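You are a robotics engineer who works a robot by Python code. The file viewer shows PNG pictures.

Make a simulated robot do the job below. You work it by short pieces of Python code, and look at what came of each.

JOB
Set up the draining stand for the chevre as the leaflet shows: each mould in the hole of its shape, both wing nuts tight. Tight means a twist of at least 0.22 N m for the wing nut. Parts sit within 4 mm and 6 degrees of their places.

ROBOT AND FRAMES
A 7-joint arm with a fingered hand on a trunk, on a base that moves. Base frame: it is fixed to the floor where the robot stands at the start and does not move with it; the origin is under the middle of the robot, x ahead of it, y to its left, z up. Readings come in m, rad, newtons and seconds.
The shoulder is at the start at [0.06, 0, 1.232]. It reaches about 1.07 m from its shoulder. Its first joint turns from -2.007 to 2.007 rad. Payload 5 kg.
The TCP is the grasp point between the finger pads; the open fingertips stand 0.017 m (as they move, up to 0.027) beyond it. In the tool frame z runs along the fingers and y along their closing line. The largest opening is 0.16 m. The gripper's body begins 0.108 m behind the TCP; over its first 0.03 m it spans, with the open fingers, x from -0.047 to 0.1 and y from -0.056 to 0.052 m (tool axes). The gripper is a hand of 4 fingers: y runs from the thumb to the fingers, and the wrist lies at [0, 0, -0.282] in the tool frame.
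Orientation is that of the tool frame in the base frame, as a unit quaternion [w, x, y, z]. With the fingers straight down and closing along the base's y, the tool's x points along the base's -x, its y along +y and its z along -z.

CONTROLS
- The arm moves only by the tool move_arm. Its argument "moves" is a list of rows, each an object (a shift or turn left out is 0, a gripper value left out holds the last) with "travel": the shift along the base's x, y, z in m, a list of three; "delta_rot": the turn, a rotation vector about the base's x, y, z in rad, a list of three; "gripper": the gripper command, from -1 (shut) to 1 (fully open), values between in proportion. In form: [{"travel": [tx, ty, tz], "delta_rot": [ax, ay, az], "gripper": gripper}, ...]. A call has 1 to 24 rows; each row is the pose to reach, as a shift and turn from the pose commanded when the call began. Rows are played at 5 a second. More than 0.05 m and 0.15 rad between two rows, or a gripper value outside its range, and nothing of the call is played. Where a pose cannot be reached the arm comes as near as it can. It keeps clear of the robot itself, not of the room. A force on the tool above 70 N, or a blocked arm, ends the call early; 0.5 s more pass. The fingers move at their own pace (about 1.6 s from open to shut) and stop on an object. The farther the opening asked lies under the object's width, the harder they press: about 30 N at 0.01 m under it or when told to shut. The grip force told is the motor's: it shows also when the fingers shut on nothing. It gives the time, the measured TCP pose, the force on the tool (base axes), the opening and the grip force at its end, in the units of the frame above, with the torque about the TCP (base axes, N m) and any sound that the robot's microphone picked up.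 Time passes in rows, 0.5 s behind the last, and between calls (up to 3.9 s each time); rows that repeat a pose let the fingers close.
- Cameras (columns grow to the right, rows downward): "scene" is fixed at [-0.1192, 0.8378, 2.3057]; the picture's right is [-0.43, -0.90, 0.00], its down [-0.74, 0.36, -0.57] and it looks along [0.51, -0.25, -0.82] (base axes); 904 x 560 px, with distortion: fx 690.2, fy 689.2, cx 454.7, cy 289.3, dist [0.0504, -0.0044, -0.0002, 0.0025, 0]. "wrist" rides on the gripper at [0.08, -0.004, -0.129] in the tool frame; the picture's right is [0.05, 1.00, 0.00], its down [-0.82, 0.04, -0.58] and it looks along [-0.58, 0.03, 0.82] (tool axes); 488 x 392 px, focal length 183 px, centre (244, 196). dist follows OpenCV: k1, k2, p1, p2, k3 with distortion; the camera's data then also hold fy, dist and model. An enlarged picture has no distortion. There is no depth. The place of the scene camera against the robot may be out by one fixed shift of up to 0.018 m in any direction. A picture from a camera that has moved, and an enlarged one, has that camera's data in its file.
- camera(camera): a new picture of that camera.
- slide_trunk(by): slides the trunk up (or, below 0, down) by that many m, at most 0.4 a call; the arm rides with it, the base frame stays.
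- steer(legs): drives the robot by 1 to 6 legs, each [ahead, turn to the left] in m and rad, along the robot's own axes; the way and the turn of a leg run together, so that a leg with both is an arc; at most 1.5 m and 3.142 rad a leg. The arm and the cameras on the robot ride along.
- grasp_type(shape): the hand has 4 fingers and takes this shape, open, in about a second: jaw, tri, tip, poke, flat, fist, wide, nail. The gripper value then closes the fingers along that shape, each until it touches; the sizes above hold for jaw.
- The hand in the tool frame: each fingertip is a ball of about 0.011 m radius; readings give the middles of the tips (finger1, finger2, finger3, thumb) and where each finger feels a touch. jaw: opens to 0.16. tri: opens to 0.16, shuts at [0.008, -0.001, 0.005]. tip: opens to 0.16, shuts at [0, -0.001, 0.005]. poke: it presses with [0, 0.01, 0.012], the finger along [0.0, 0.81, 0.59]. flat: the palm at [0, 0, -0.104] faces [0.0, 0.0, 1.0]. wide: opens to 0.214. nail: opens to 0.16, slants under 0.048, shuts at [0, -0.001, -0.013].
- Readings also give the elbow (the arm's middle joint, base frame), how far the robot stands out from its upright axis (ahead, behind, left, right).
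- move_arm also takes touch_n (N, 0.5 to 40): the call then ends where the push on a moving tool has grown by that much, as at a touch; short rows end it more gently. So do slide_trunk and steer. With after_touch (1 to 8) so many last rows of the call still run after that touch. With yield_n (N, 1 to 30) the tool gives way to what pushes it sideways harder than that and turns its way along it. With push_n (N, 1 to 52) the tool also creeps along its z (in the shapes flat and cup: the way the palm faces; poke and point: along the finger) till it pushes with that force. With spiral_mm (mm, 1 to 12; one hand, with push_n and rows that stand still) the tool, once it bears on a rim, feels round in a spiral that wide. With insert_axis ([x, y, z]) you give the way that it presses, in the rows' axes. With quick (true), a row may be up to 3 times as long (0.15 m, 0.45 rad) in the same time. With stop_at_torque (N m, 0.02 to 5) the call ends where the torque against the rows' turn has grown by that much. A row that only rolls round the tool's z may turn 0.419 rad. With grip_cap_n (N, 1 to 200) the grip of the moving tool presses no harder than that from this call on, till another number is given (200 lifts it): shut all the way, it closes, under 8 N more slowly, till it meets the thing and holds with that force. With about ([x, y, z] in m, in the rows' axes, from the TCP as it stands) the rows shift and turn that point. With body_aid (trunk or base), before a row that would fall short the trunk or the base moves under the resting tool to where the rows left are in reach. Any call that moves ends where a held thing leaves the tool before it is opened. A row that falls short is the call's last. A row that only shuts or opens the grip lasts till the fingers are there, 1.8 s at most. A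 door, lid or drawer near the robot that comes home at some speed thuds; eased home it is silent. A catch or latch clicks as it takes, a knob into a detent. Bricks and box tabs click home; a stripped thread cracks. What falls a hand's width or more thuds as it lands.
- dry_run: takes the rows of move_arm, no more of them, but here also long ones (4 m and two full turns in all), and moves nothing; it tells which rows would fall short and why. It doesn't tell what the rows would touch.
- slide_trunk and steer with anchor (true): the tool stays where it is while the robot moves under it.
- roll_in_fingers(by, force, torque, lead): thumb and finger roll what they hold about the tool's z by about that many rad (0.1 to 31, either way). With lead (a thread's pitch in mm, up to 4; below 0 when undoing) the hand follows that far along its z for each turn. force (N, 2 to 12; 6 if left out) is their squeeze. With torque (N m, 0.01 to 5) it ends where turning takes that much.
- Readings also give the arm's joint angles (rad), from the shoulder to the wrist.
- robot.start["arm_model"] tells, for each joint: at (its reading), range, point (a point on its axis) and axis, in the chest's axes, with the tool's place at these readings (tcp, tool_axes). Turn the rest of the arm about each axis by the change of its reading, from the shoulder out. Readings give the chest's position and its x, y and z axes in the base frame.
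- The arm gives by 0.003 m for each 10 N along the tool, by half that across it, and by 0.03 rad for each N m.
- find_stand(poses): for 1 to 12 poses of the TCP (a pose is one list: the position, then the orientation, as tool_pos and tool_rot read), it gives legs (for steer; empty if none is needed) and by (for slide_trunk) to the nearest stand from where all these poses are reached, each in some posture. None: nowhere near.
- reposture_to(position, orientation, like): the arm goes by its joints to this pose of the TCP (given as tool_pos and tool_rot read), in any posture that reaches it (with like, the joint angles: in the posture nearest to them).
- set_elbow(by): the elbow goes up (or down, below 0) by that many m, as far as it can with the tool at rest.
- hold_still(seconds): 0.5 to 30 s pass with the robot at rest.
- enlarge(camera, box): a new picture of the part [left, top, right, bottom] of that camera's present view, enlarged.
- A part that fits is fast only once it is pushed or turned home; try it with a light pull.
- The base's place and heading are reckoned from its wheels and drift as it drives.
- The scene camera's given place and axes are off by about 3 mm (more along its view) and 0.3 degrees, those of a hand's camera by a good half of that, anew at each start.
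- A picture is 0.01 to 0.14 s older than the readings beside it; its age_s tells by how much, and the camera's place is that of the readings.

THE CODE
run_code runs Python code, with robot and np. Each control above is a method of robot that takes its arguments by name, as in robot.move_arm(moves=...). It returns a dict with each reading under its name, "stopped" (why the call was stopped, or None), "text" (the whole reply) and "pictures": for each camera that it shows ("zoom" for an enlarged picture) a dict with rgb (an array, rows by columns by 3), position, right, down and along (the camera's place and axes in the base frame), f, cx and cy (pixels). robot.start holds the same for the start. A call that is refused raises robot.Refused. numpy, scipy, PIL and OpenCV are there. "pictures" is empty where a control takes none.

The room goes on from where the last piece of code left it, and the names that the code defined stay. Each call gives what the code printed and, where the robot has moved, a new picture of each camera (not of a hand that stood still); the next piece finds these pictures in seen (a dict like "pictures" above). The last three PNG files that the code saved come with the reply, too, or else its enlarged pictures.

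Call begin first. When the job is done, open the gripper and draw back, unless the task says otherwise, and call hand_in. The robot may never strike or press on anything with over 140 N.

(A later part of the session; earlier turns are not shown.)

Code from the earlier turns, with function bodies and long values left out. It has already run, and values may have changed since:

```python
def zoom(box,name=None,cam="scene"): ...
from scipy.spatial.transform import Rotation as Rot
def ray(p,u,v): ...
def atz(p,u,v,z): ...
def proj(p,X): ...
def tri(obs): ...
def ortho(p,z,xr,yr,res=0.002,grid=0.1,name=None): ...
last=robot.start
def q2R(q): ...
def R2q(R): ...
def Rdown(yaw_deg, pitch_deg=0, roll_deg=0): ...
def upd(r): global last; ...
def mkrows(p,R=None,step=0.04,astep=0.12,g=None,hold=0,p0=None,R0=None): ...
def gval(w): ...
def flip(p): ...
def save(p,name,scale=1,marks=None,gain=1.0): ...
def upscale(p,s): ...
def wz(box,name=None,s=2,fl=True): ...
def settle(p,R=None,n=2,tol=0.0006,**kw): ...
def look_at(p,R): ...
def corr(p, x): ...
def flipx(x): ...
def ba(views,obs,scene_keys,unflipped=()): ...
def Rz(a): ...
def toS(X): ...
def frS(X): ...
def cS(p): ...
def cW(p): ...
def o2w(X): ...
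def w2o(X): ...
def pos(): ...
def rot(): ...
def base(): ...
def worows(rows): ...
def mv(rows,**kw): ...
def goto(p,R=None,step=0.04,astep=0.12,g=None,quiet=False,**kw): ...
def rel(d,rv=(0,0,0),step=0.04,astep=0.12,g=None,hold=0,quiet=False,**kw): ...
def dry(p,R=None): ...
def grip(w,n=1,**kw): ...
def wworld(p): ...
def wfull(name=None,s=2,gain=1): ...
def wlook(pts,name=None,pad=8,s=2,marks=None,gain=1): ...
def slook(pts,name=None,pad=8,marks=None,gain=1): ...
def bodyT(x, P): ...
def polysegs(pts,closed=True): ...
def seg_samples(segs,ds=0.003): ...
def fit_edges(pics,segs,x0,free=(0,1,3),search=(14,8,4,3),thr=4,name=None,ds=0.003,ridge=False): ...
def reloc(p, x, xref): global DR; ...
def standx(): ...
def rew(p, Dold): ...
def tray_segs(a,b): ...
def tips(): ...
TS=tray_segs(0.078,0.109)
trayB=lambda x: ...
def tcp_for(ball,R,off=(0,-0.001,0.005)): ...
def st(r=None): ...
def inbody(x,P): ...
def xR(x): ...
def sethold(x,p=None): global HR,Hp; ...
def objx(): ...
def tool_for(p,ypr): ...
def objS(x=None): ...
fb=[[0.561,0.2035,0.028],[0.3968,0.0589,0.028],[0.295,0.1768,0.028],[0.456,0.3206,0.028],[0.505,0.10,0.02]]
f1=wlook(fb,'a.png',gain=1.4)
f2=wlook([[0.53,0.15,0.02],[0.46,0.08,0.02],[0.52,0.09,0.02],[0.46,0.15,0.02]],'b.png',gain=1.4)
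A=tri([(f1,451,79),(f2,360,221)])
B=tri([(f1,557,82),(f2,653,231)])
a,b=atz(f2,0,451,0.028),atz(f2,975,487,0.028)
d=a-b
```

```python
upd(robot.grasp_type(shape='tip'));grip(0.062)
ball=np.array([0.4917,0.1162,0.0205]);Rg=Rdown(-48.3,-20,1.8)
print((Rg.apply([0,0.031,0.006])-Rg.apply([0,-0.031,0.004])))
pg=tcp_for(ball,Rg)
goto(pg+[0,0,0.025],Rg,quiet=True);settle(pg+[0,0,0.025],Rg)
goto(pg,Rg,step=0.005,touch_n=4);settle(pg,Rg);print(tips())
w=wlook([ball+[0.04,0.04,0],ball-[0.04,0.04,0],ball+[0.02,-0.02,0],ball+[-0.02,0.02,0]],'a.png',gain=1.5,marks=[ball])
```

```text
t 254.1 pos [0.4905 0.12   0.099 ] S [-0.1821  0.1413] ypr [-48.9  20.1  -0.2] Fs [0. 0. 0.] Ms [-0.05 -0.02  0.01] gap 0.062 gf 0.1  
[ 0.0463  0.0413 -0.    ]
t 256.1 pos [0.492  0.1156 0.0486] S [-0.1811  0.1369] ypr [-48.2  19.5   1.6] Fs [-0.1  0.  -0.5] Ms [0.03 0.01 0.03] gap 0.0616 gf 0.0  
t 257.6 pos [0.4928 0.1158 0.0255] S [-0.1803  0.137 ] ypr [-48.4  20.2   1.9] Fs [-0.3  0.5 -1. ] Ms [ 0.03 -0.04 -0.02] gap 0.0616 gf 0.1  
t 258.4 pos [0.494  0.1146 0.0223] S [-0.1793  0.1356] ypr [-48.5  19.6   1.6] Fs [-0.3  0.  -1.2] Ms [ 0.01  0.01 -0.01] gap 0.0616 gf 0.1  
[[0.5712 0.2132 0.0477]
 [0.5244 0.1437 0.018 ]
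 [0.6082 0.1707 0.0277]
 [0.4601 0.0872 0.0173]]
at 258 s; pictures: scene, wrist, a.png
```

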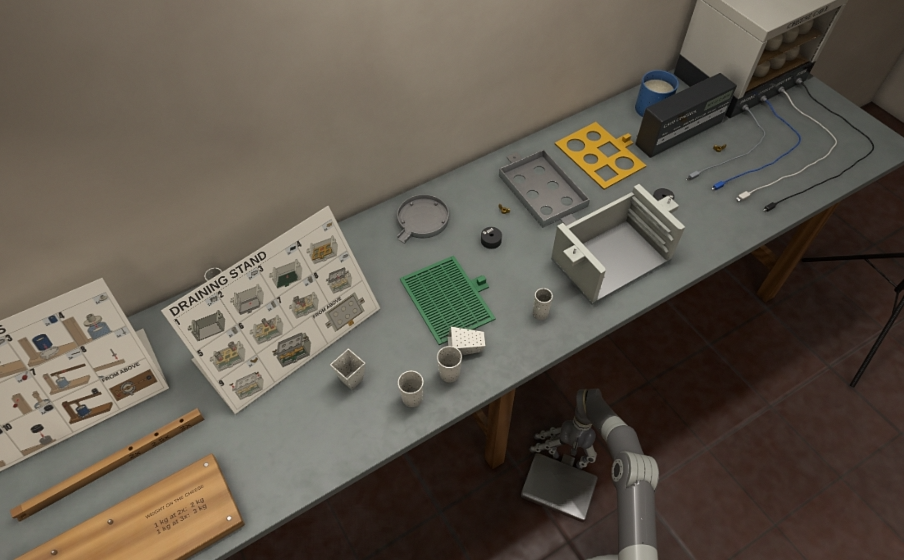

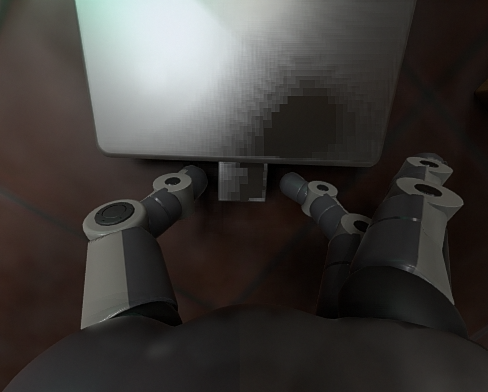

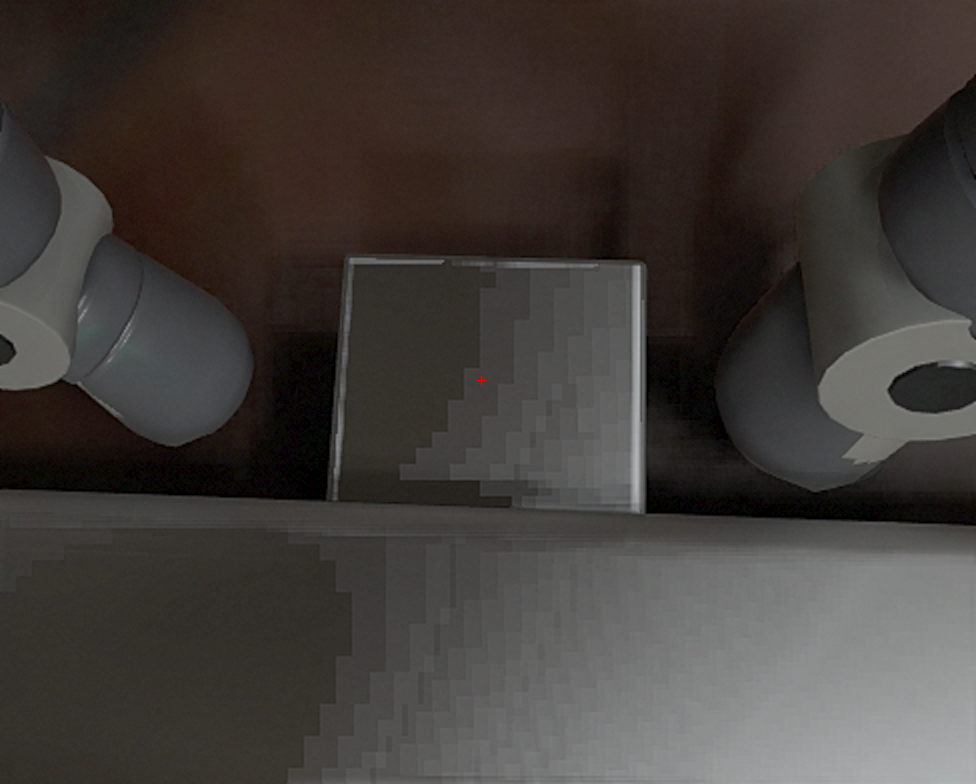

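```python
rel([-0.0005,0,0.0025],hold=2);print(tips()[[1,3]])
grip(0.046);print(tips()[[1,3]])
grip(0.0,n=3,grip_cap_n=15);print(tips())
def touches():
    return [None if t is None else (rot().apply(t)+pos()).round(4).tolist() for t in last.get('touch',[])]
print(touches())
w=wlook([ball+[0.04,0.04,0],ball-[0.04,0.04,0],ball+[0.02,-0.02,0],ball+[-0.02,0.02,0]],'a.png',gain=1.5,marks=[ball])
```

```text
t 259.1 pos [0.4944 0.1141 0.0262] S [-0.1789  0.1351] ypr [-48.5  19.6   1.6] Fs [-0.1  0.2 -0. ] Ms [-0.01  0.01 -0.03] gap 0.0616 gf 0.1  
[[0.5248 0.1432 0.0219]
 [0.4605 0.0867 0.0212]]
t 260.4 pos [0.4945 0.1142 0.0261] S [-0.1788  0.1352] ypr [-48.5  19.6   1.6] Fs [ 0.1 -0.1  0.1] Ms [-0.04 -0.01  0.01] gap 0.0445 gf 0.1  
[[0.5178 0.1378 0.0214]
 [0.4672 0.092  0.0214]]
t 262.1 pos [0.4946 0.1143 0.0259] S [-0.1787  0.1353] ypr [-48.4  19.6   1.9] Fs [-0.4 -0.2 -0.1] Ms [ 0.14 -0.14 -0.01] gap 0.0355 gf 14.9  {'touch': [[0.0273, 0.1052, 0.0085], [0.0001, 0.0191, 0.0059], None, [0.0004, -0.0206, 0.0042]]}
[[0.5565 0.2038 0.0391]
 [0.5135 0.1329 0.0213]
 [0.59   0.1601 0.0176]
 [0.4704 0.0951 0.0209]]
[[0.5553, 0.2048, 0.0303], [0.5078, 0.1285, 0.021], None, [0.478, 0.1023, 0.0214]]
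at 262 s; pictures: scene, wrist, a.png
```

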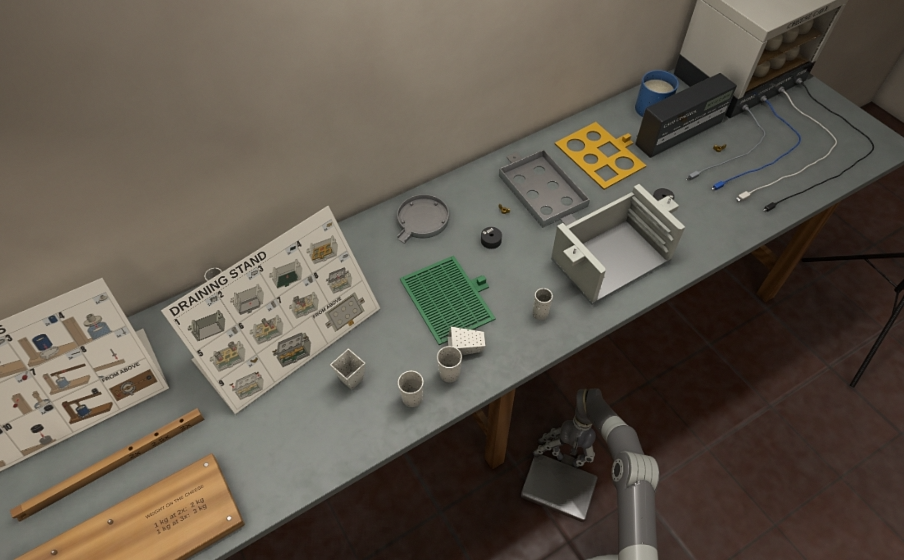

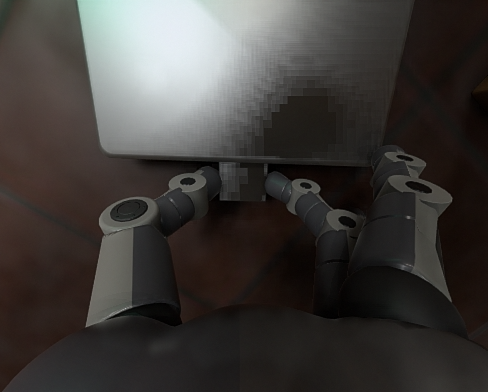

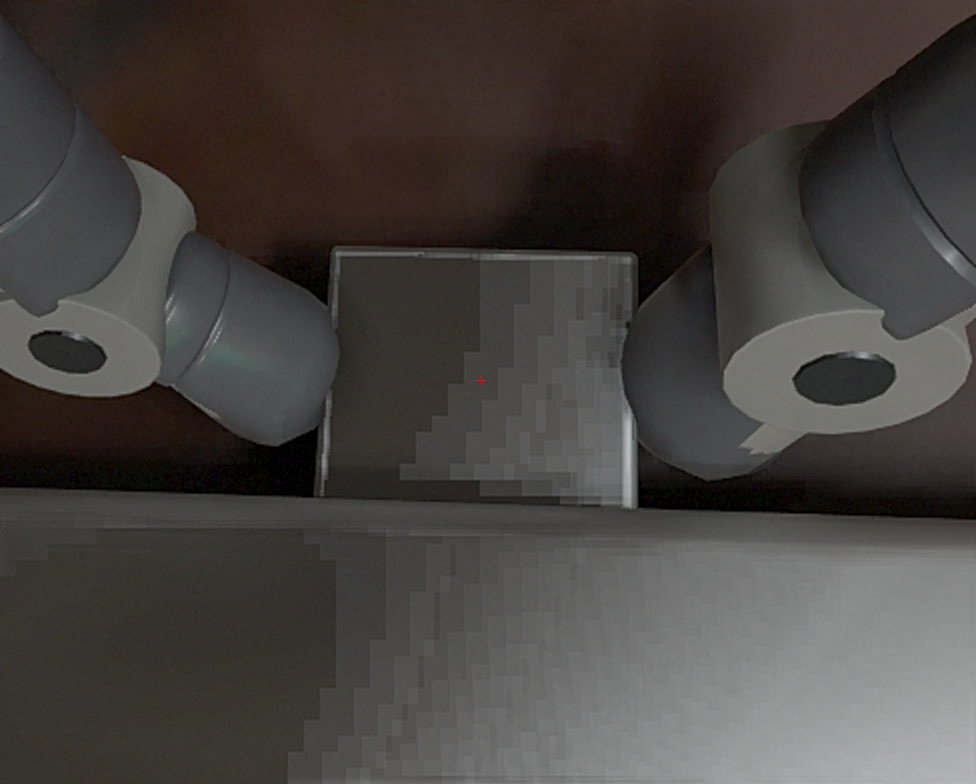

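```python
def ballp(): return pos()+rot().apply([0,-0.001,0.005])
def path(poses,g=None,**kw):
    p0,R0=pos(),rot();rows=[]
    for p,R in poses:
        row={'travel':np.array(p)-p0,'delta_rot':(R*R0.inv()).as_rotvec()}
        if g is not None: row['gripper']=g
        rows.append(row)
    r=mv(rows,**kw);st();return r
Hd=np.array([np.cos(np.radians(-48.3)),np.sin(np.radians(-48.3)),0]);b0=ballp();piv=b0-0.176*Hd;piv[2]=0
def arc1(th):
    t=np.radians(th);b=piv+Hd*(0.176*np.cos(t)-0.021*np.sin(t))+np.array([0,0,0.176*np.sin(t)+0.021*np.cos(t)])
    R=Rdown(-48.3,-20+20*th/90,1.8);return tcp_for(b,R),R
path([arc1(t) for t in np.linspace(3,45,15)]);print(touches())
wfull('a.png',gain=1.5);slook([[0.4,0.2,0],[0.5,0.1,0.3],[0.3,0.2,0]],'b.png',gain=1.5,pad=20);
```

```text
t 265.6 pos [0.4507 0.1651 0.1441] S [-0.2168  0.1905] ypr [-48.3  10.1   1.4] Fs [-0.5 -0.2 -2. ] Ms [ 0.02 -0.04  0.  ] gap 0.0355 gf 14.8  {'touch': [None, [0.0002, 0.0192, 0.0063], None, [-0.0003, -0.0207, 0.0042]]}
[None, [0.4643, 0.1789, 0.1384], None, [0.435, 0.1518, 0.1394]]
at 266 s; pictures: scene, wrist, a.png, b.png
```

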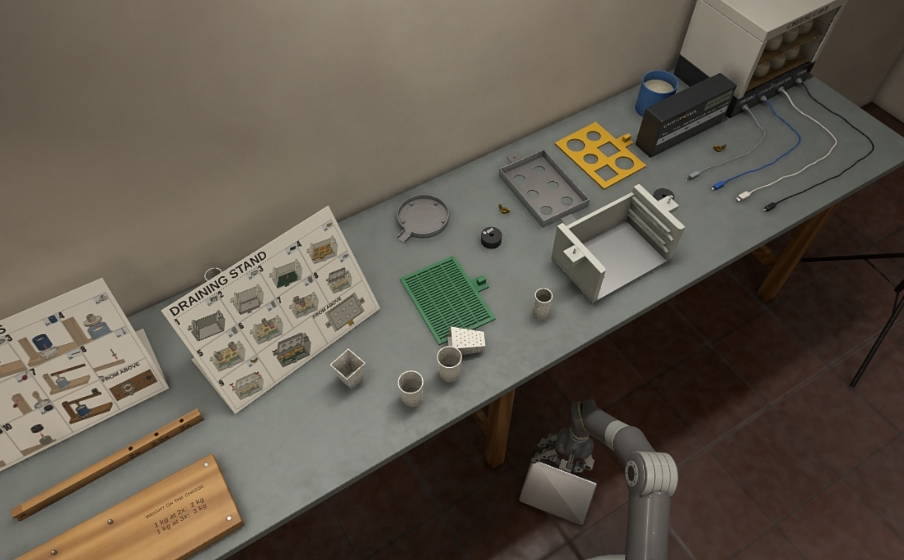

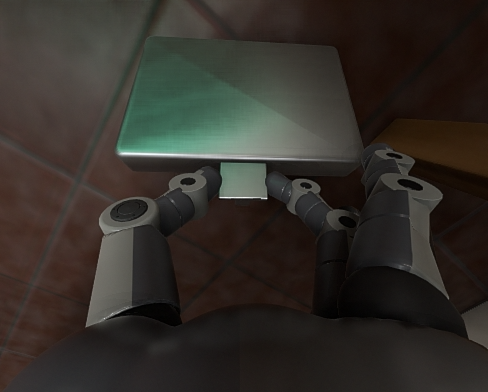

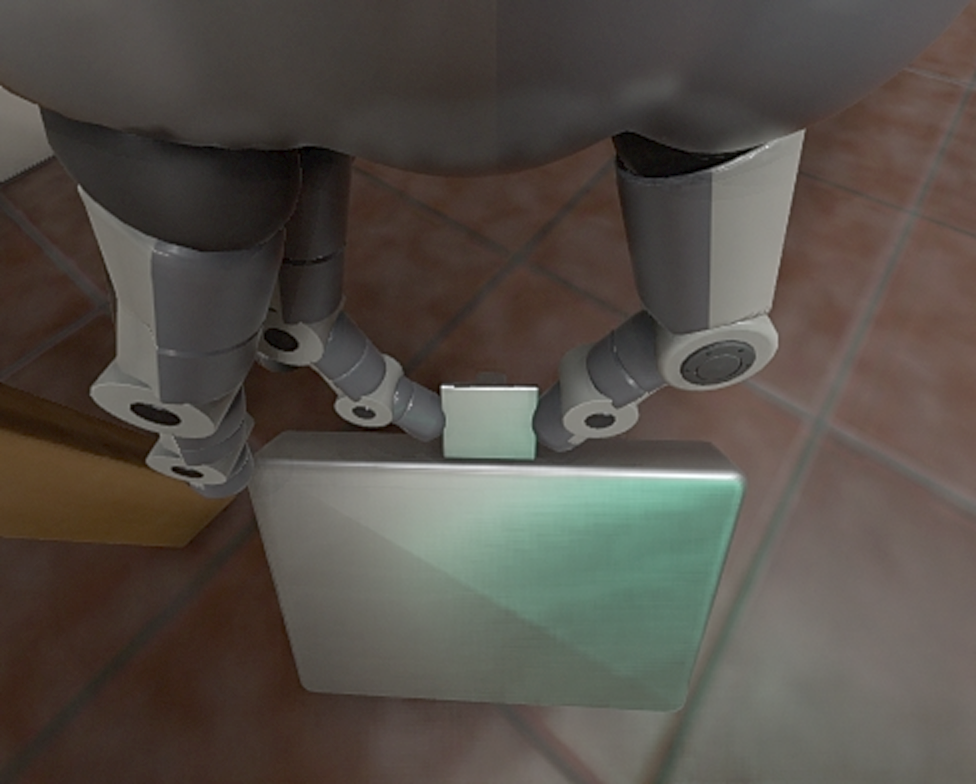

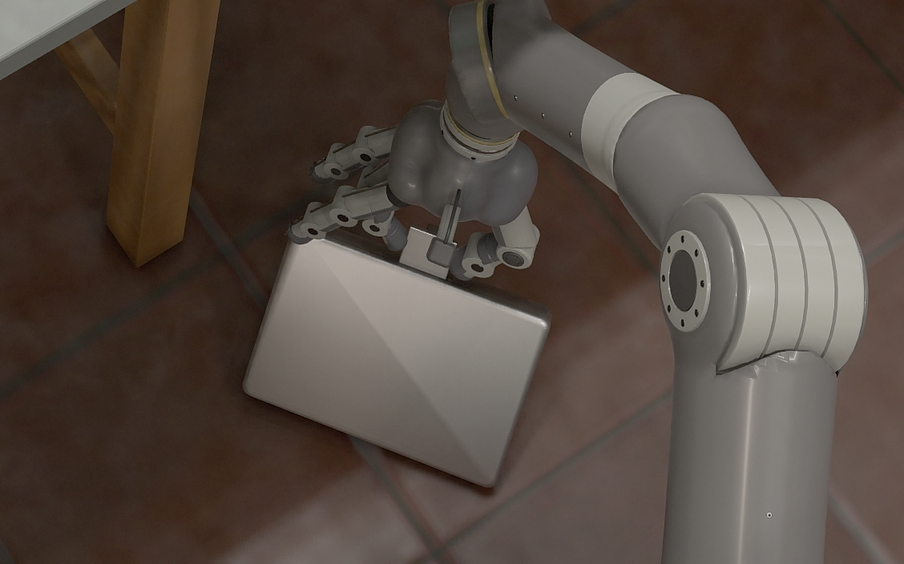

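```python
poses=[arc1(t) for t in np.linspace(48,87,14)]
poses=[(p+[0,0,0.002*i/13],R) for i,(p,R) in enumerate(poses)]
path(poses)
rel([0,0,0.012],step=0.003,hold=2);print(ballp())
Rn=Rdown(-80,0,1.8);bn=np.array([0.405,0.12,ballp()[2]])
goto(tcp_for(bn,Rn),Rn,step=0.01,astep=0.03);upd(robot.hold_still(seconds=1));st()
wfull('a.png',gain=1.5);slook([[0.4,0.2,0],[0.5,0.1,0.3],[0.3,0.2,0],[0.3,0.0,0.1]],'b.png',gain=1.5,pad=20);
```

```text
t 268.9 pos [0.3683 0.2544 0.1839] S [-0.2889  0.2884] ypr [-48.5   0.6   2. ] Fs [-0.2 -0.4 -2.7] Ms [-0.03 -0.02  0.02] gap 0.0354 gf 14.7  {'touch': [None, [-0.0003, 0.0198, 0.0065], None, [0.0, -0.0212, 0.004]]}
t 270.4 pos [0.3683 0.2555 0.1954] S [-0.2888  0.2894] ypr [-48.5   0.6   1.9] Fs [-0.2  0.2 -3.7] Ms [-0.02 -0.04 -0.02] gap 0.0356 gf 14.9  {'touch': [None, [-0.0001, 0.02, 0.0071], None, [-0.0003, -0.0211, 0.005]]}
[0.3676 0.255  0.1904]
t 274.7 pos [0.4058 0.1184 0.1963] S [-0.2665  0.1491] ypr [-79.7  -0.1   1.9] Fs [ 0.6 -0.4 -3.9] Ms [-0.05 -0.01 -0.01] gap 0.0356 gf 15.3  {'touch': [None, [-0.0005, 0.0193, 0.0061], None, [-0.0002, -0.021, 0.0039]]}
t 275.7 pos [0.4057 0.1185 0.1962] S [-0.2666  0.1492] ypr [-79.7  -0.1   1.9] Fs [ 0.1 -0.2 -4. ] Ms [-0.06 -0.02  0.  ] gap 0.0356 gf 14.9  {'touch': [None, [-0.0002, 0.018, 0.0062], None, [-0.0001, -0.0207, 0.004]]}
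at 276 s; pictures: scene, wrist, a.png, b.png
```

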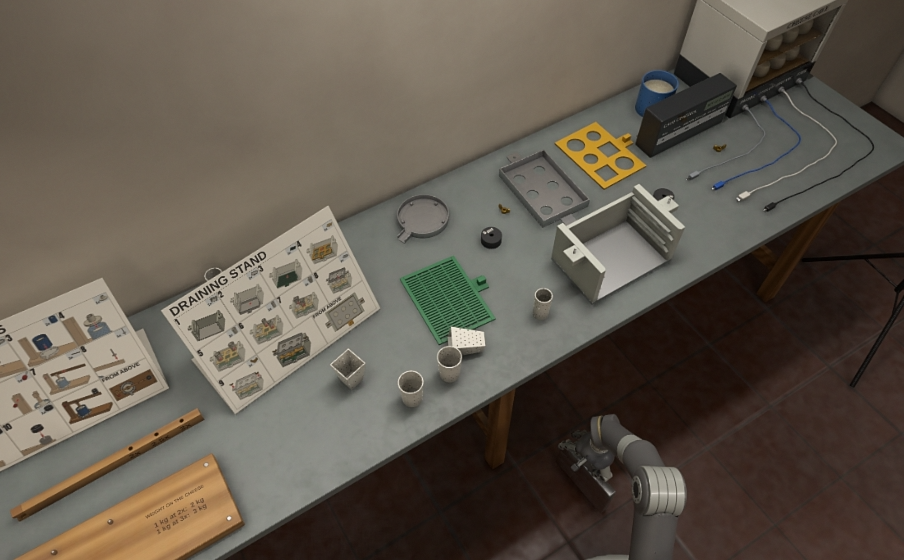

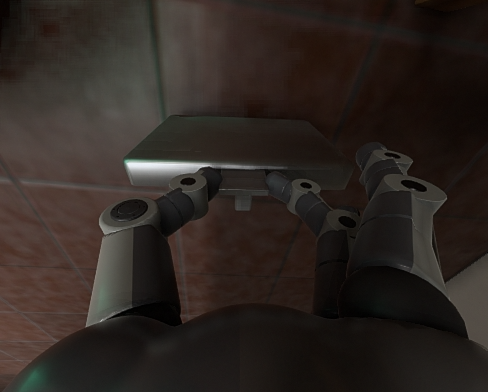

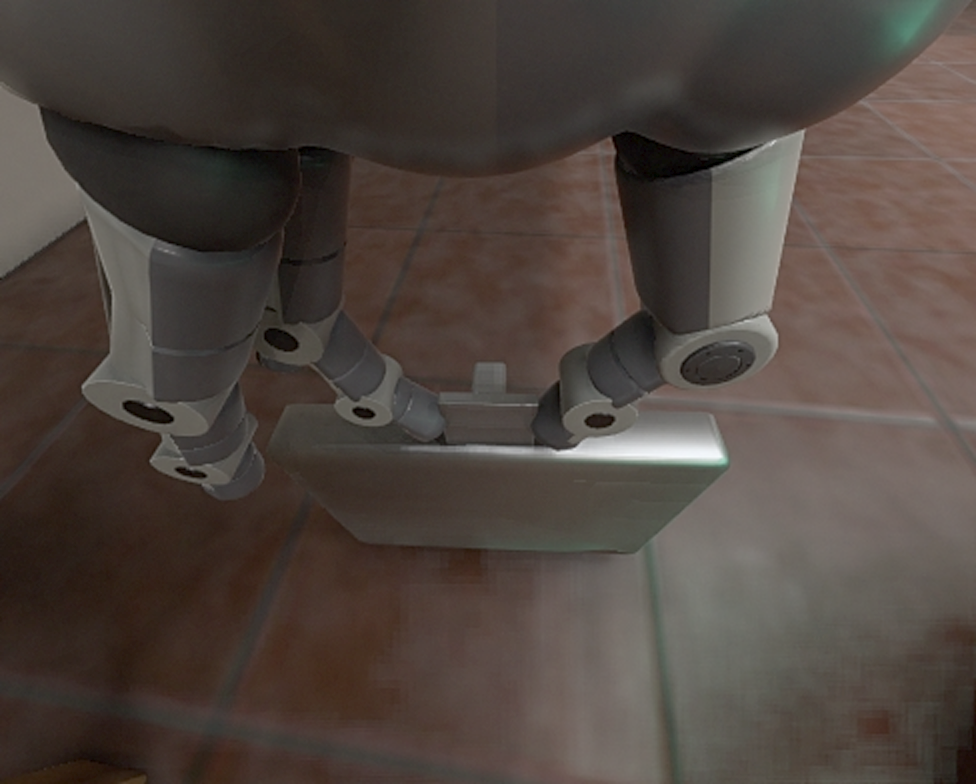

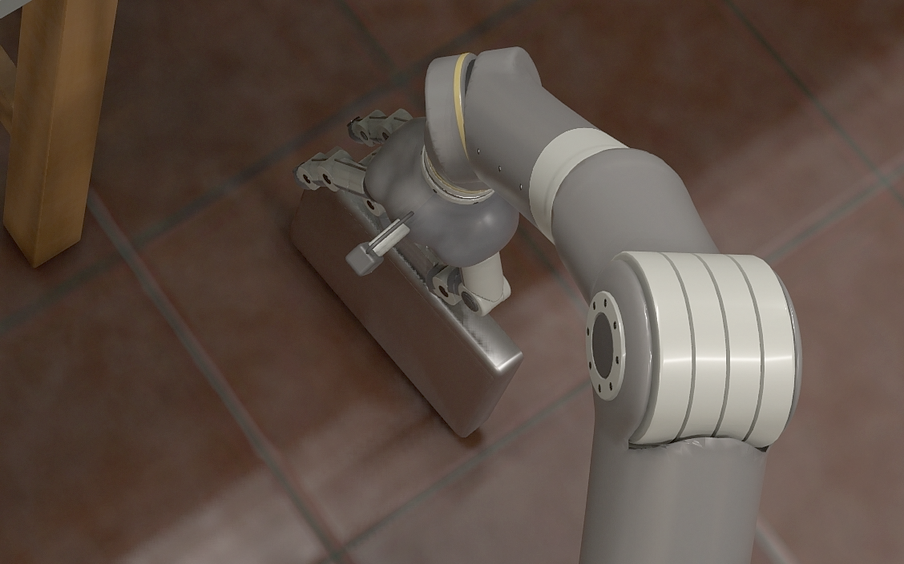

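```python
w=wfull();G=np.array([np.cos(np.radians(100.3)),np.sin(np.radians(100.3)),0])
for uv in[(360,543),(637,553)]:
    X=atz(w,*uv,0.016);print(X,(X-ballp())@G)
rel([0,0,-0.009],step=0.003,hold=1)
for i in range(8):
    rel([0,0,-0.0012],hold=2)
    if last.get('mean force',last['force'])[2]>-2.3: break
print(ballp())
```

```text
[0.5078 0.1516 0.016 ] 0.014300896821502738
[0.2933 0.11   0.016 ] 0.011719681623789842
t 276.5 pos [0.4046 0.1199 0.1865] S [-0.2675  0.1507] ypr [-79.7  -0.    1.8] Fs [-0.7  0.5 -4. ] Ms [-0.01 -0.04  0.02] gap 0.0356 gf 15.0  {'touch': [None, [0.0, 0.0187, 0.0063], None, [0.0002, -0.0211, 0.0036]]}
t 277.2 pos [0.4046 0.1186 0.185 ] S [-0.2677  0.1494] ypr [-79.7  -0.1   1.9] Fs [ 0.1 -0.2 -4.4] Ms [-0.04 -0.02  0.  ] gap 0.0356 gf 15.1  {'touch': [None, [0.0001, 0.0198, 0.006], None, [-0.0001, -0.0208, 0.0037]]}
t 277.9 pos [0.4049 0.1199 0.1856] S [-0.2672  0.1507] ypr [-79.7  -0.1   1.9] Fs [ 0.1 -0.1 -3.7] Ms [-0.04 -0.04 -0.04] gap 0.0356 gf 15.5  {'touch': [None, [-0.0006, 0.0196, 0.0067], None, [-0.0006, -0.0215, 0.0046]]}
t 278.9 pos [0.4052 0.1197 0.1827] S [-0.2669  0.1504] ypr [-79.7  -0.1   1.9] Fs [-0.1 -0.  -3.7] Ms [0. 0. 0.] gap 0.0356 gf 15.0  {'touch': [None, [0.0003, 0.0188, 0.0063], None, [-0.0004, -0.0211, 0.0047]]}
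t 279.6 pos [0.4037 0.1198 0.1826] S [-0.2684  0.1506] ypr [-79.7  -0.1   1.9] Fs [-0.3  0.  -3. ] Ms [ 0.    0.03 -0.03] gap 0.0357 gf 15.1  {'touch': [None, [0.0002, 0.0192, 0.0063], None, [0.0001, -0.021, 0.0043]]}
t 280.3 pos [0.4037 0.1198 0.1823] S [-0.2684  0.1506] ypr [-79.7  -0.    1.8] Fs [ 0.1  0.1 -0.9] Ms [0.   0.02 0.  ] gap 0.0358 gf 14.7  {'touch': [None, [0.0003, 0.0197, 0.0064], None, [-0.0002, -0.0211, 0.0045]]}
[0.4029 0.1196 0.1773]
at 280 s; pictures: scene, wrist
```

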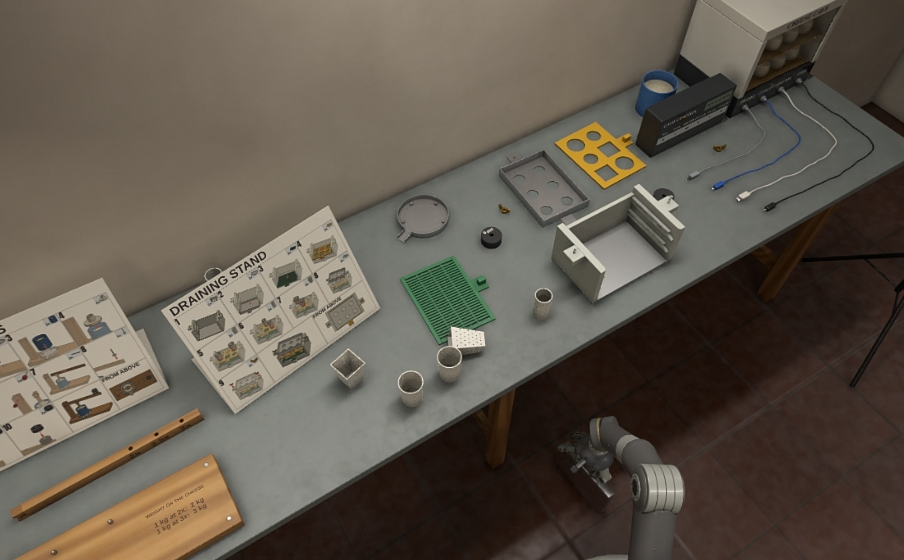

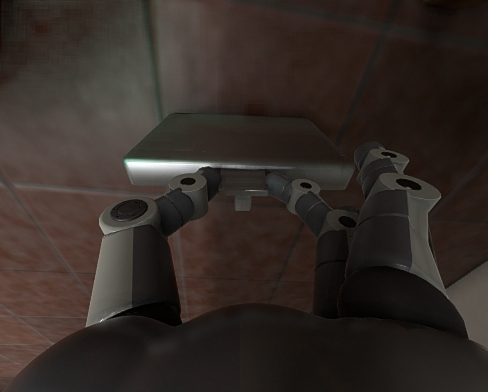

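```python
piv=ballp()+0.011*G;piv[2]=0
def arc2(ph,Rr=0.1775):
    t=np.radians(ph);b=piv+G*Rr*np.sin(t)+np.array([0,0,Rr*np.cos(t)])
    R=Rdown(-79.7,35*(ph+3.5)/86,1.8);return tcp_for(b,R),R
path([arc2(t) for t in np.linspace(-1,20,9)])
w=wfull('a.png',gain=1.5)
path([arc2(t) for t in np.linspace(23,62,14)])
grip(0.032,n=2);print(last['fingertips'])
w=wfull('b.png',gain=1.5)
```

```text
t 282.6 pos [0.3904 0.1931 0.1725] S [-0.2736  0.2249] ypr [-79.8  -9.5   2.1] Fs [1.8 1.4 2.8] Ms [-0.07  0.07  0.  ] gap 0.0361 gf 15.1  {'touch': [None, [0.0002, 0.0188, 0.0051], None, [-0.0004, -0.0215, 0.0036]]}
t 285.8 pos [0.3738 0.2834 0.0849] S [-0.2802  0.3165] ypr [-79.6 -26.8   1.8] Fs [-1.1  1.5  0.6] Ms [-0.07 -0.18  0.03] gap 0.0361 gf 15.2  {'touch': [None, [-0.0001, 0.0185, 0.0048], [-0.0251, 0.1002, 0.0099], [0.0007, -0.021, 0.0038]]}
t 286.7 pos [0.3737 0.2834 0.0852] S [-0.2803  0.3165] ypr [-79.6 -26.7   1.9] Fs [-0.2  0.9 -1. ] Ms [-0.03 -0.18  0.01] gap 0.0349 gf 10.9  {'touch': [None, [-0.0001, 0.0195, 0.0057], [-0.0255, 0.0996, 0.0099], [0.0005, -0.0207, 0.0044]]}
[[0.0304, 0.0948, 0.0051], [0.0005, 0.0275, 0.0063], [-0.0297, 0.1003, 0.0024], [-0.0001, -0.031, 0.0043]]
at 287 s; pictures: scene, wrist, a.png, b.png
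```

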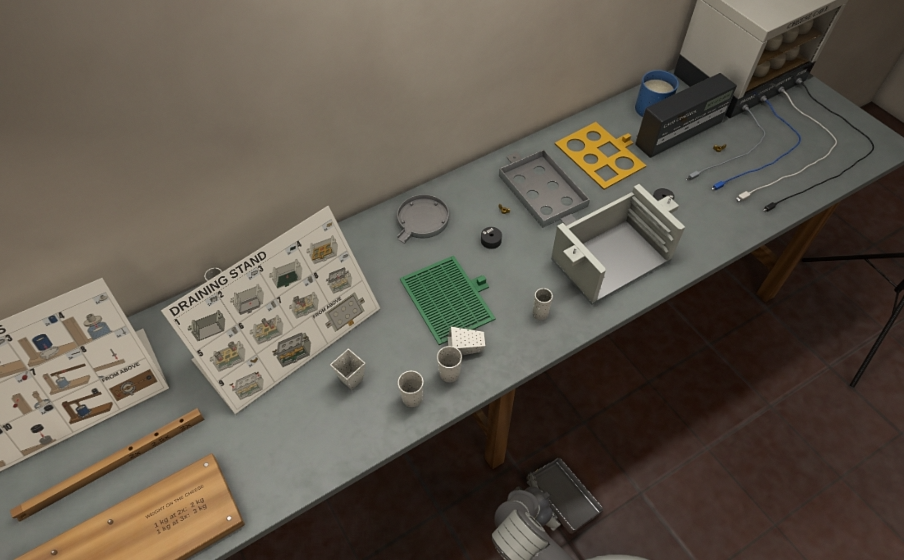

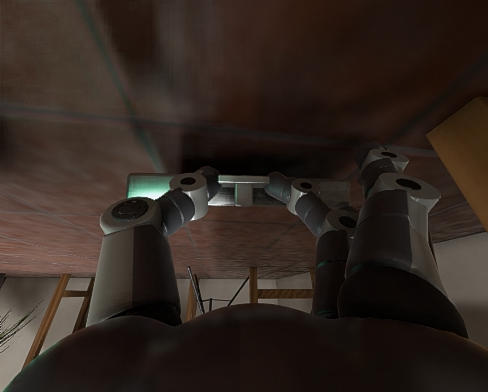

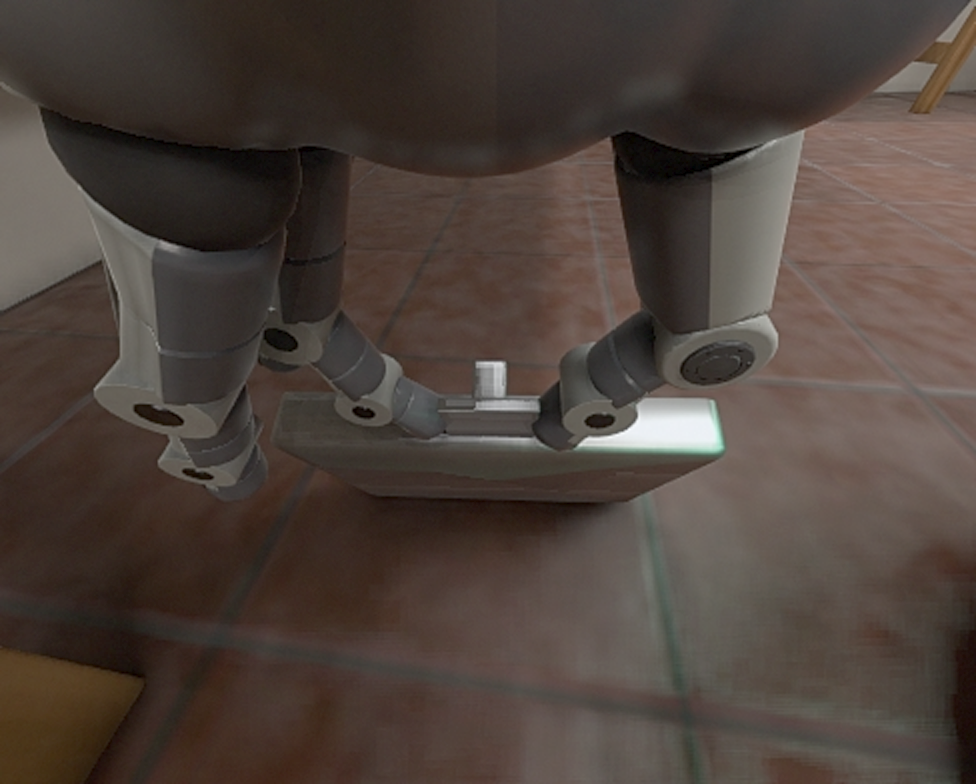

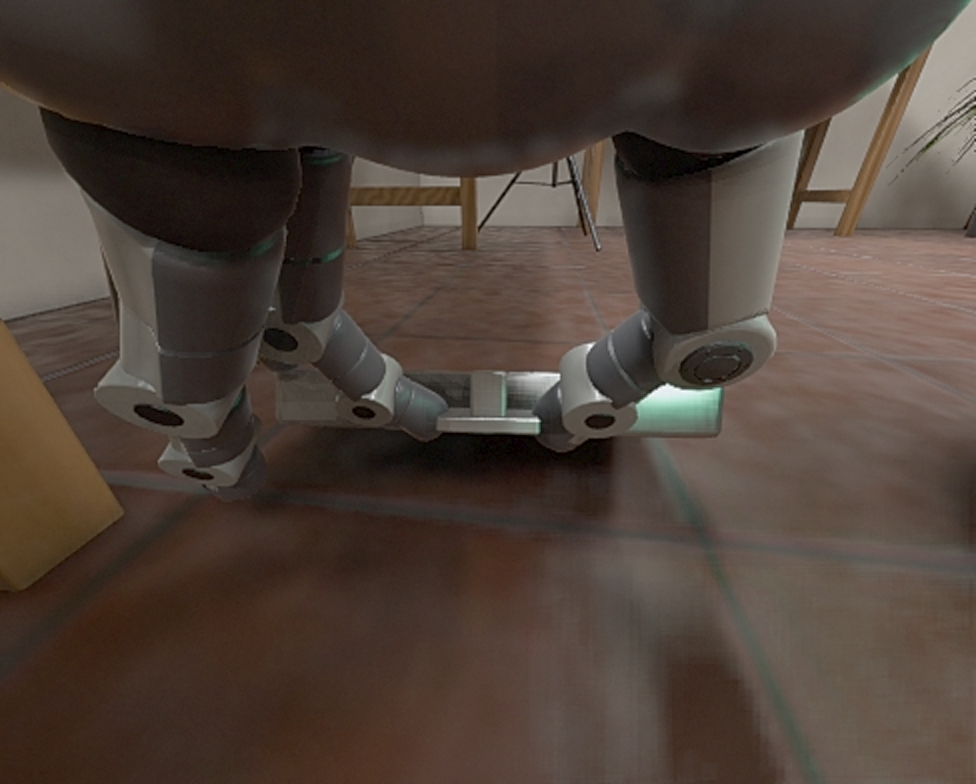

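```python
def arc3(ph):
    t=np.radians(ph);b=piv+G*0.178*np.sin(t)+np.array([0,0,0.178*np.cos(t)])
    R=Rdown(-79.7,27+(ph-62),1.8);return tcp_for(b,R),R
path([arc3(t) for t in np.linspace(64,79.5,8)]);print(tips())
grip(0.065,n=2)
rel(0.03*G+[0,0,0.10],step=0.02)
upd(robot.grasp_type(shape='wide'))
look_at([0.385,0.25,0.17],Rdown(-80,-5))
w1=wfull('a.png',gain=1.4)
```

```text
t 288.7 pos [0.371  0.308  0.0363] S [-0.2803  0.3413] ypr [-79.7 -44.8   1.9] Fs [-0.4  0.7 -1.6] Ms [ 0.01 -0.07  0.  ] gap 0.0353 gf 10.3  {'touch': [None, [-0.0007, 0.0183, 0.0055], [-0.0258, 0.0989, 0.0111], [-0.0005, -0.0202, 0.0046]]}
[[0.4608 0.3448 0.0135]
 [0.3989 0.3096 0.0321]
 [0.4734 0.3058 0.0579]
 [0.3414 0.2988 0.0326]]
t 290.2 pos [0.3706 0.3078 0.0366] S [-0.2807  0.3412] ypr [-79.4 -44.7   1.6] Fs [-0.   0.3 -0.4] Ms [-0.02 -0.03  0.01] gap 0.0636 gf 0.1  
t 291.8 pos [0.3643 0.3369 0.137 ] S [-0.2839  0.3707] ypr [-79.5 -44.5   1.6] Fs [-0.1  1.  -0.5] Ms [-0.01  0.01 -0.01] gap 0.0637 gf 0.0  
t 295.3 pos [0.3879 0.2519 0.1696] S [-0.2697  0.2837] ypr [-79.8   5.1  -0.1] Fs [0.1 0.1 0. ] Ms [0.01 0.04 0.  ] gap 0.2134 gf 0.0
at 295 s; pictures: scene, wrist, a.png
```

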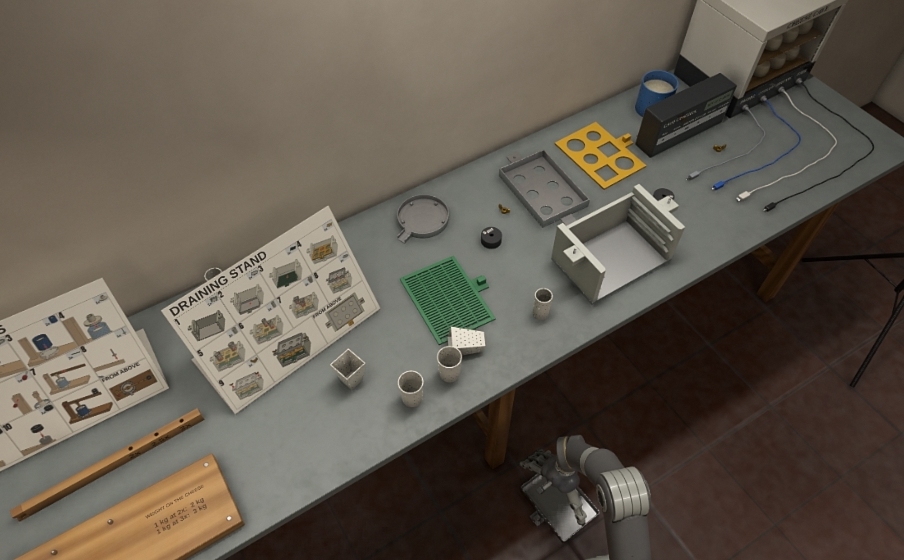

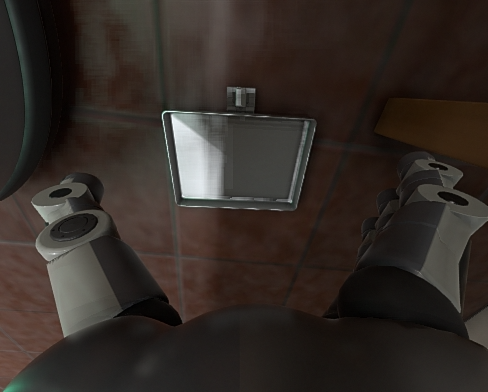

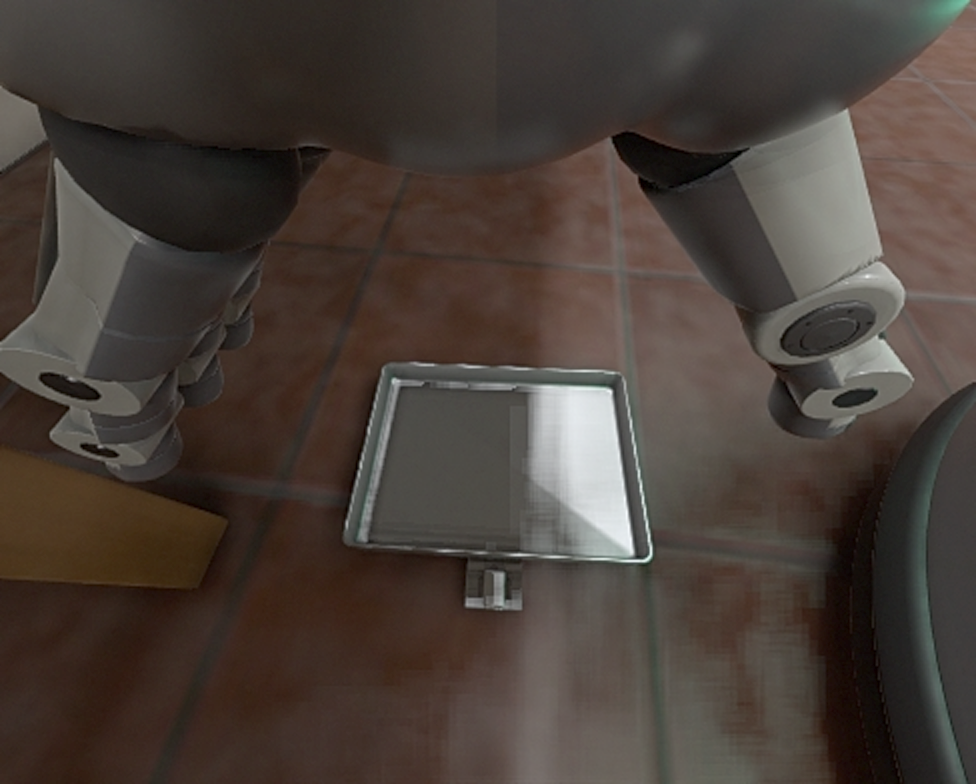

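```python
c=np.mean([atz(w1,*uv,0.0275) for uv in[(383,362),(622,371),(654,563),(342,546)]],0);print(c)
w1=wlook(trayB(np.r_[c,-80,0,0]),pad=10)
xt=fit_edges([w1],TS,np.r_[c,-80,0,0],search=(20,10,6,4,3),ridge=True,thr=10)
look_at(np.r_[bodyT(xt,np.array([-0.015,0,0]))[:2],0.10],Rdown(xt[3]-90))
w2=wlook(trayB(xt),pad=10)
fit_edges([w2],TS,xt,search=(10,6,4,3),ridge=True,thr=10)
xt=fit_edges([w1,w2],TS,xt,free=(0,1,2,3),search=(10,6,4,3),ridge=True,thr=10,name=[None,'a.png'])
Rg=Rz(xt[3])*Rot.from_euler('y',0.9,degrees=True)*Rdown(-90)
pg=bodyT(xt,np.array([-0.0150,0,-0.012]))
goto(pg+[0,0,0.04],Rg,quiet=True);settle(pg+[0,0,0.04],Rg)
goto(pg,Rg,step=0.005,touch_n=4);settle(pg,Rg)
print(inbody(xt,tips()))
```

```text
[0.3877 0.211  0.0275]
fit [  0.3879   0.2113   0.0275 -79.7617   0.       0.    ] n 216 of 222 inl 170 med 0.42
t 299.0 pos [0.3842 0.2248 0.1005] S [-0.2764  0.2572] ypr [-170.1    0.    -0.1] Fs [ 0.2 -0.  -0.2] Ms [0. 0. 0.] gap 0.2134 gf 0.0  
fit [  0.3855   0.2105   0.0275 -79.8761   0.       0.    ] n 210 of 222 inl 206 med 0.63
fit [  0.3868   0.2109   0.0269 -79.7983   0.       0.    ] n 383 of 444 inl 293 med 0.29
t 300.9 pos [0.3831 0.2249 0.0519] S [-0.2775  0.2574] ypr [-169.7   -0.    -0.8] Fs [-0.2 -0.4  0.6] Ms [-0.01 -0.01  0.01] gap 0.2134 gf 0.0  
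t 303.0 pos [0.3845 0.2264 0.0188] S [-0.2759  0.2587] ypr [-170.1    0.1   -1.1] Fs [ 0.1  1.1 -0.5] Ms [ 0.02  0.02 -0.01] gap 0.2134 gf 0.0  
t 304.3 pos [0.3827 0.2266 0.0153] S [-0.2776  0.2591] ypr [-169.8   -0.1   -0.9] Fs [-0.6 -0.2 -0.3] Ms [-0.01  0.03  0.  ] gap 0.2134 gf 0.1  
[[ 0.1029  0.0287 -0.0016]
 [ 0.1028 -0.0015 -0.0016]
 [ 0.1031 -0.0319 -0.0014]
 [-0.1352 -0.0013  0.0066]]
at 304 s; pictures: scene, wrist, a.png
```

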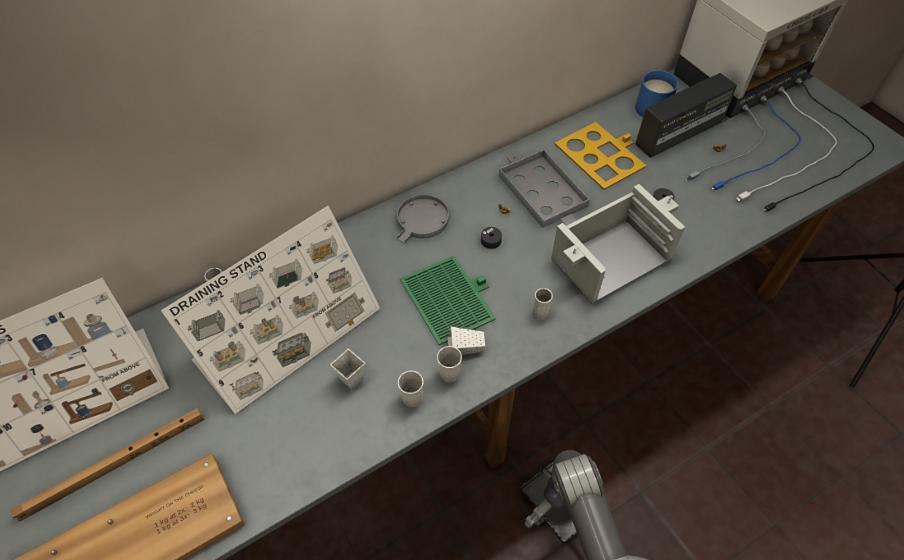

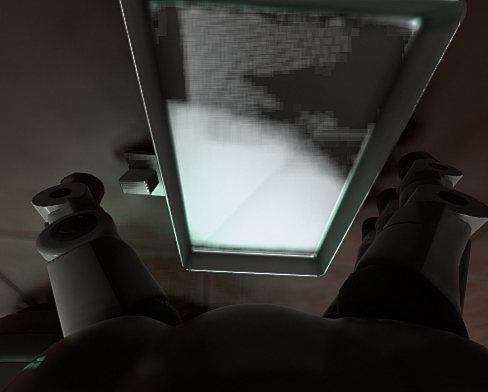

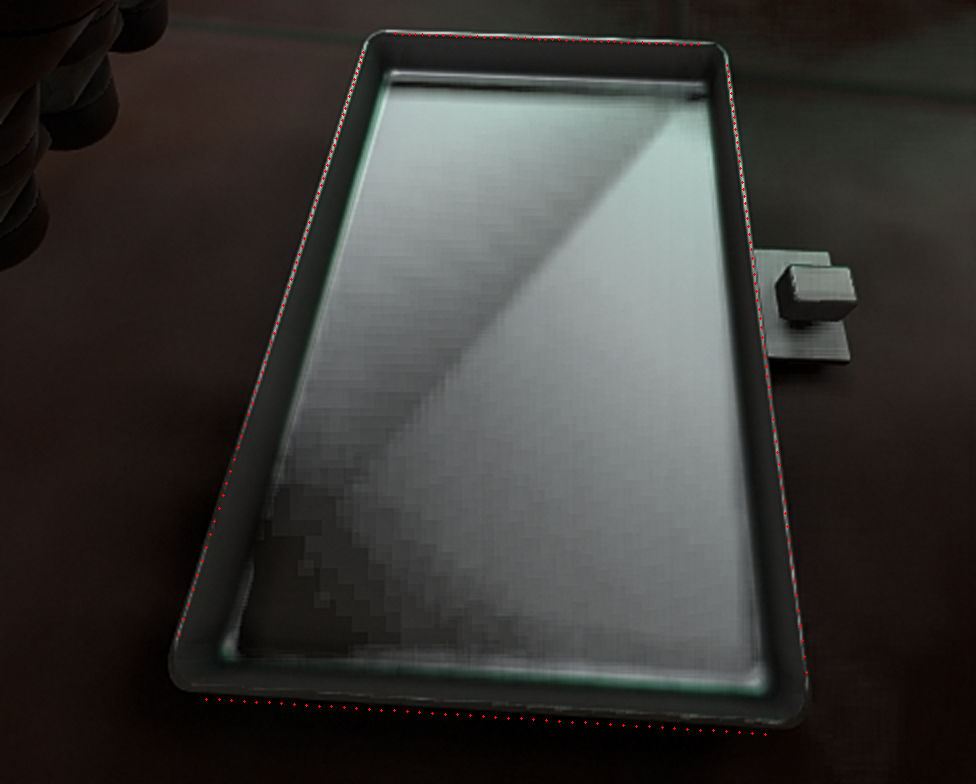

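```python
for g in(0.82,0.74,0.66):
    mv([{'gripper':g}]*2,grip_cap_n=200);st()
rel([0,0,0.02],step=0.004,hold=3)
def trayfit(name=None):
    w=wfull();x=fit_edges([w],TS,objx(),free=range(6),search=(14,8,6,4,3),ridge=True,thr=6,name=name);sethold(x);return x
sethold(xt+[0,0,0.019,0,0,0]);trayfit()
upd(robot.hold_still(seconds=15));st();trayfit('a.png')
```

```text
t 305.8 pos [0.3826 0.2267 0.0154] S [-0.2777  0.2592] ypr [-169.8   -0.2   -1.2] Fs [-0.2  0.  -0.1] Ms [ 0.09 -0.02 -0.01] gap 0.1954 gf 7.3  {'touch': [[0.0302, 0.0953, -0.0143], [0.0, 0.0954, -0.013], [-0.0305, 0.0952, -0.0131], [-0.0004, -0.095, -0.0124]]}
t 306.8 pos [0.3826 0.227  0.0183] S [-0.2777  0.2595] ypr [-169.9   -0.2   -1.2] Fs [-0.5  1.   2.1] Ms [-0.02  0.    0.01] gap 0.1947 gf 27.0  {'touch': [[0.0297, 0.0951, -0.0131], [0.0008, 0.0952, -0.0132], [-0.0298, 0.0954, -0.0123], [-0.0002, -0.094, -0.0111]]}
t 307.4 pos [0.3826 0.2271 0.0184] S [-0.2777  0.2596] ypr [-169.9   -0.2   -1.1] Fs [-0.5  1.5  3.2] Ms [-0.   -0.02 -0.01] gap 0.1945 gf 29.9  {'touch': [[0.0301, 0.0945, -0.0128], [0.0006, 0.0949, -0.0119], [-0.0294, 0.095, -0.0123], [-0.0004, -0.0947, -0.0113]]}
t 309.1 pos [0.3828 0.2247 0.0359] S [-0.2778  0.2572] ypr [-169.8   -0.2   -1.1] Fs [ 0.3  0.2 -3.6] Ms [0.05 0.   0.01] gap 0.1943 gf 29.5  {'touch': [[0.0303, 0.0953, -0.0127], [0.0, 0.0948, -0.0116], [-0.0303, 0.096, -0.0121], [0.0003, -0.0953, -0.0111]]}
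hold [ 0.0015  0.0142 -0.0102] [89.99 -1.06  0.25]
fit [  0.3876   0.2085   0.0444 -79.696    0.1194  -0.142 ] n 169 of 222 inl 159 med 0.2
hold [ 0.0018  0.0167 -0.0088] [90.09 -0.94  0.1 ]
t 324.1 pos [0.3828 0.2246 0.0358] S [-0.2778  0.2571] ypr [-169.8   -0.2   -1.1] Fs [-0.   0.  -3.9] Ms [ 0.05  0.01 -0.02] gap 0.1943 gf 30.3  {'touch': [[0.0295, 0.0948, -0.0118], [-0.0001, 0.0948, -0.0114], [-0.0299, 0.095, -0.0126], [-0.0007, -0.094, -0.0115]]}
fit [  0.3875   0.2087   0.0443 -79.7043   0.1135  -0.1445] n 168 of 222 inl 158 med 0.2
hold [ 0.0018  0.0164 -0.0088] [90.08 -0.95  0.1 ]
at 324 s; pictures: scene, wrist, a.png
```

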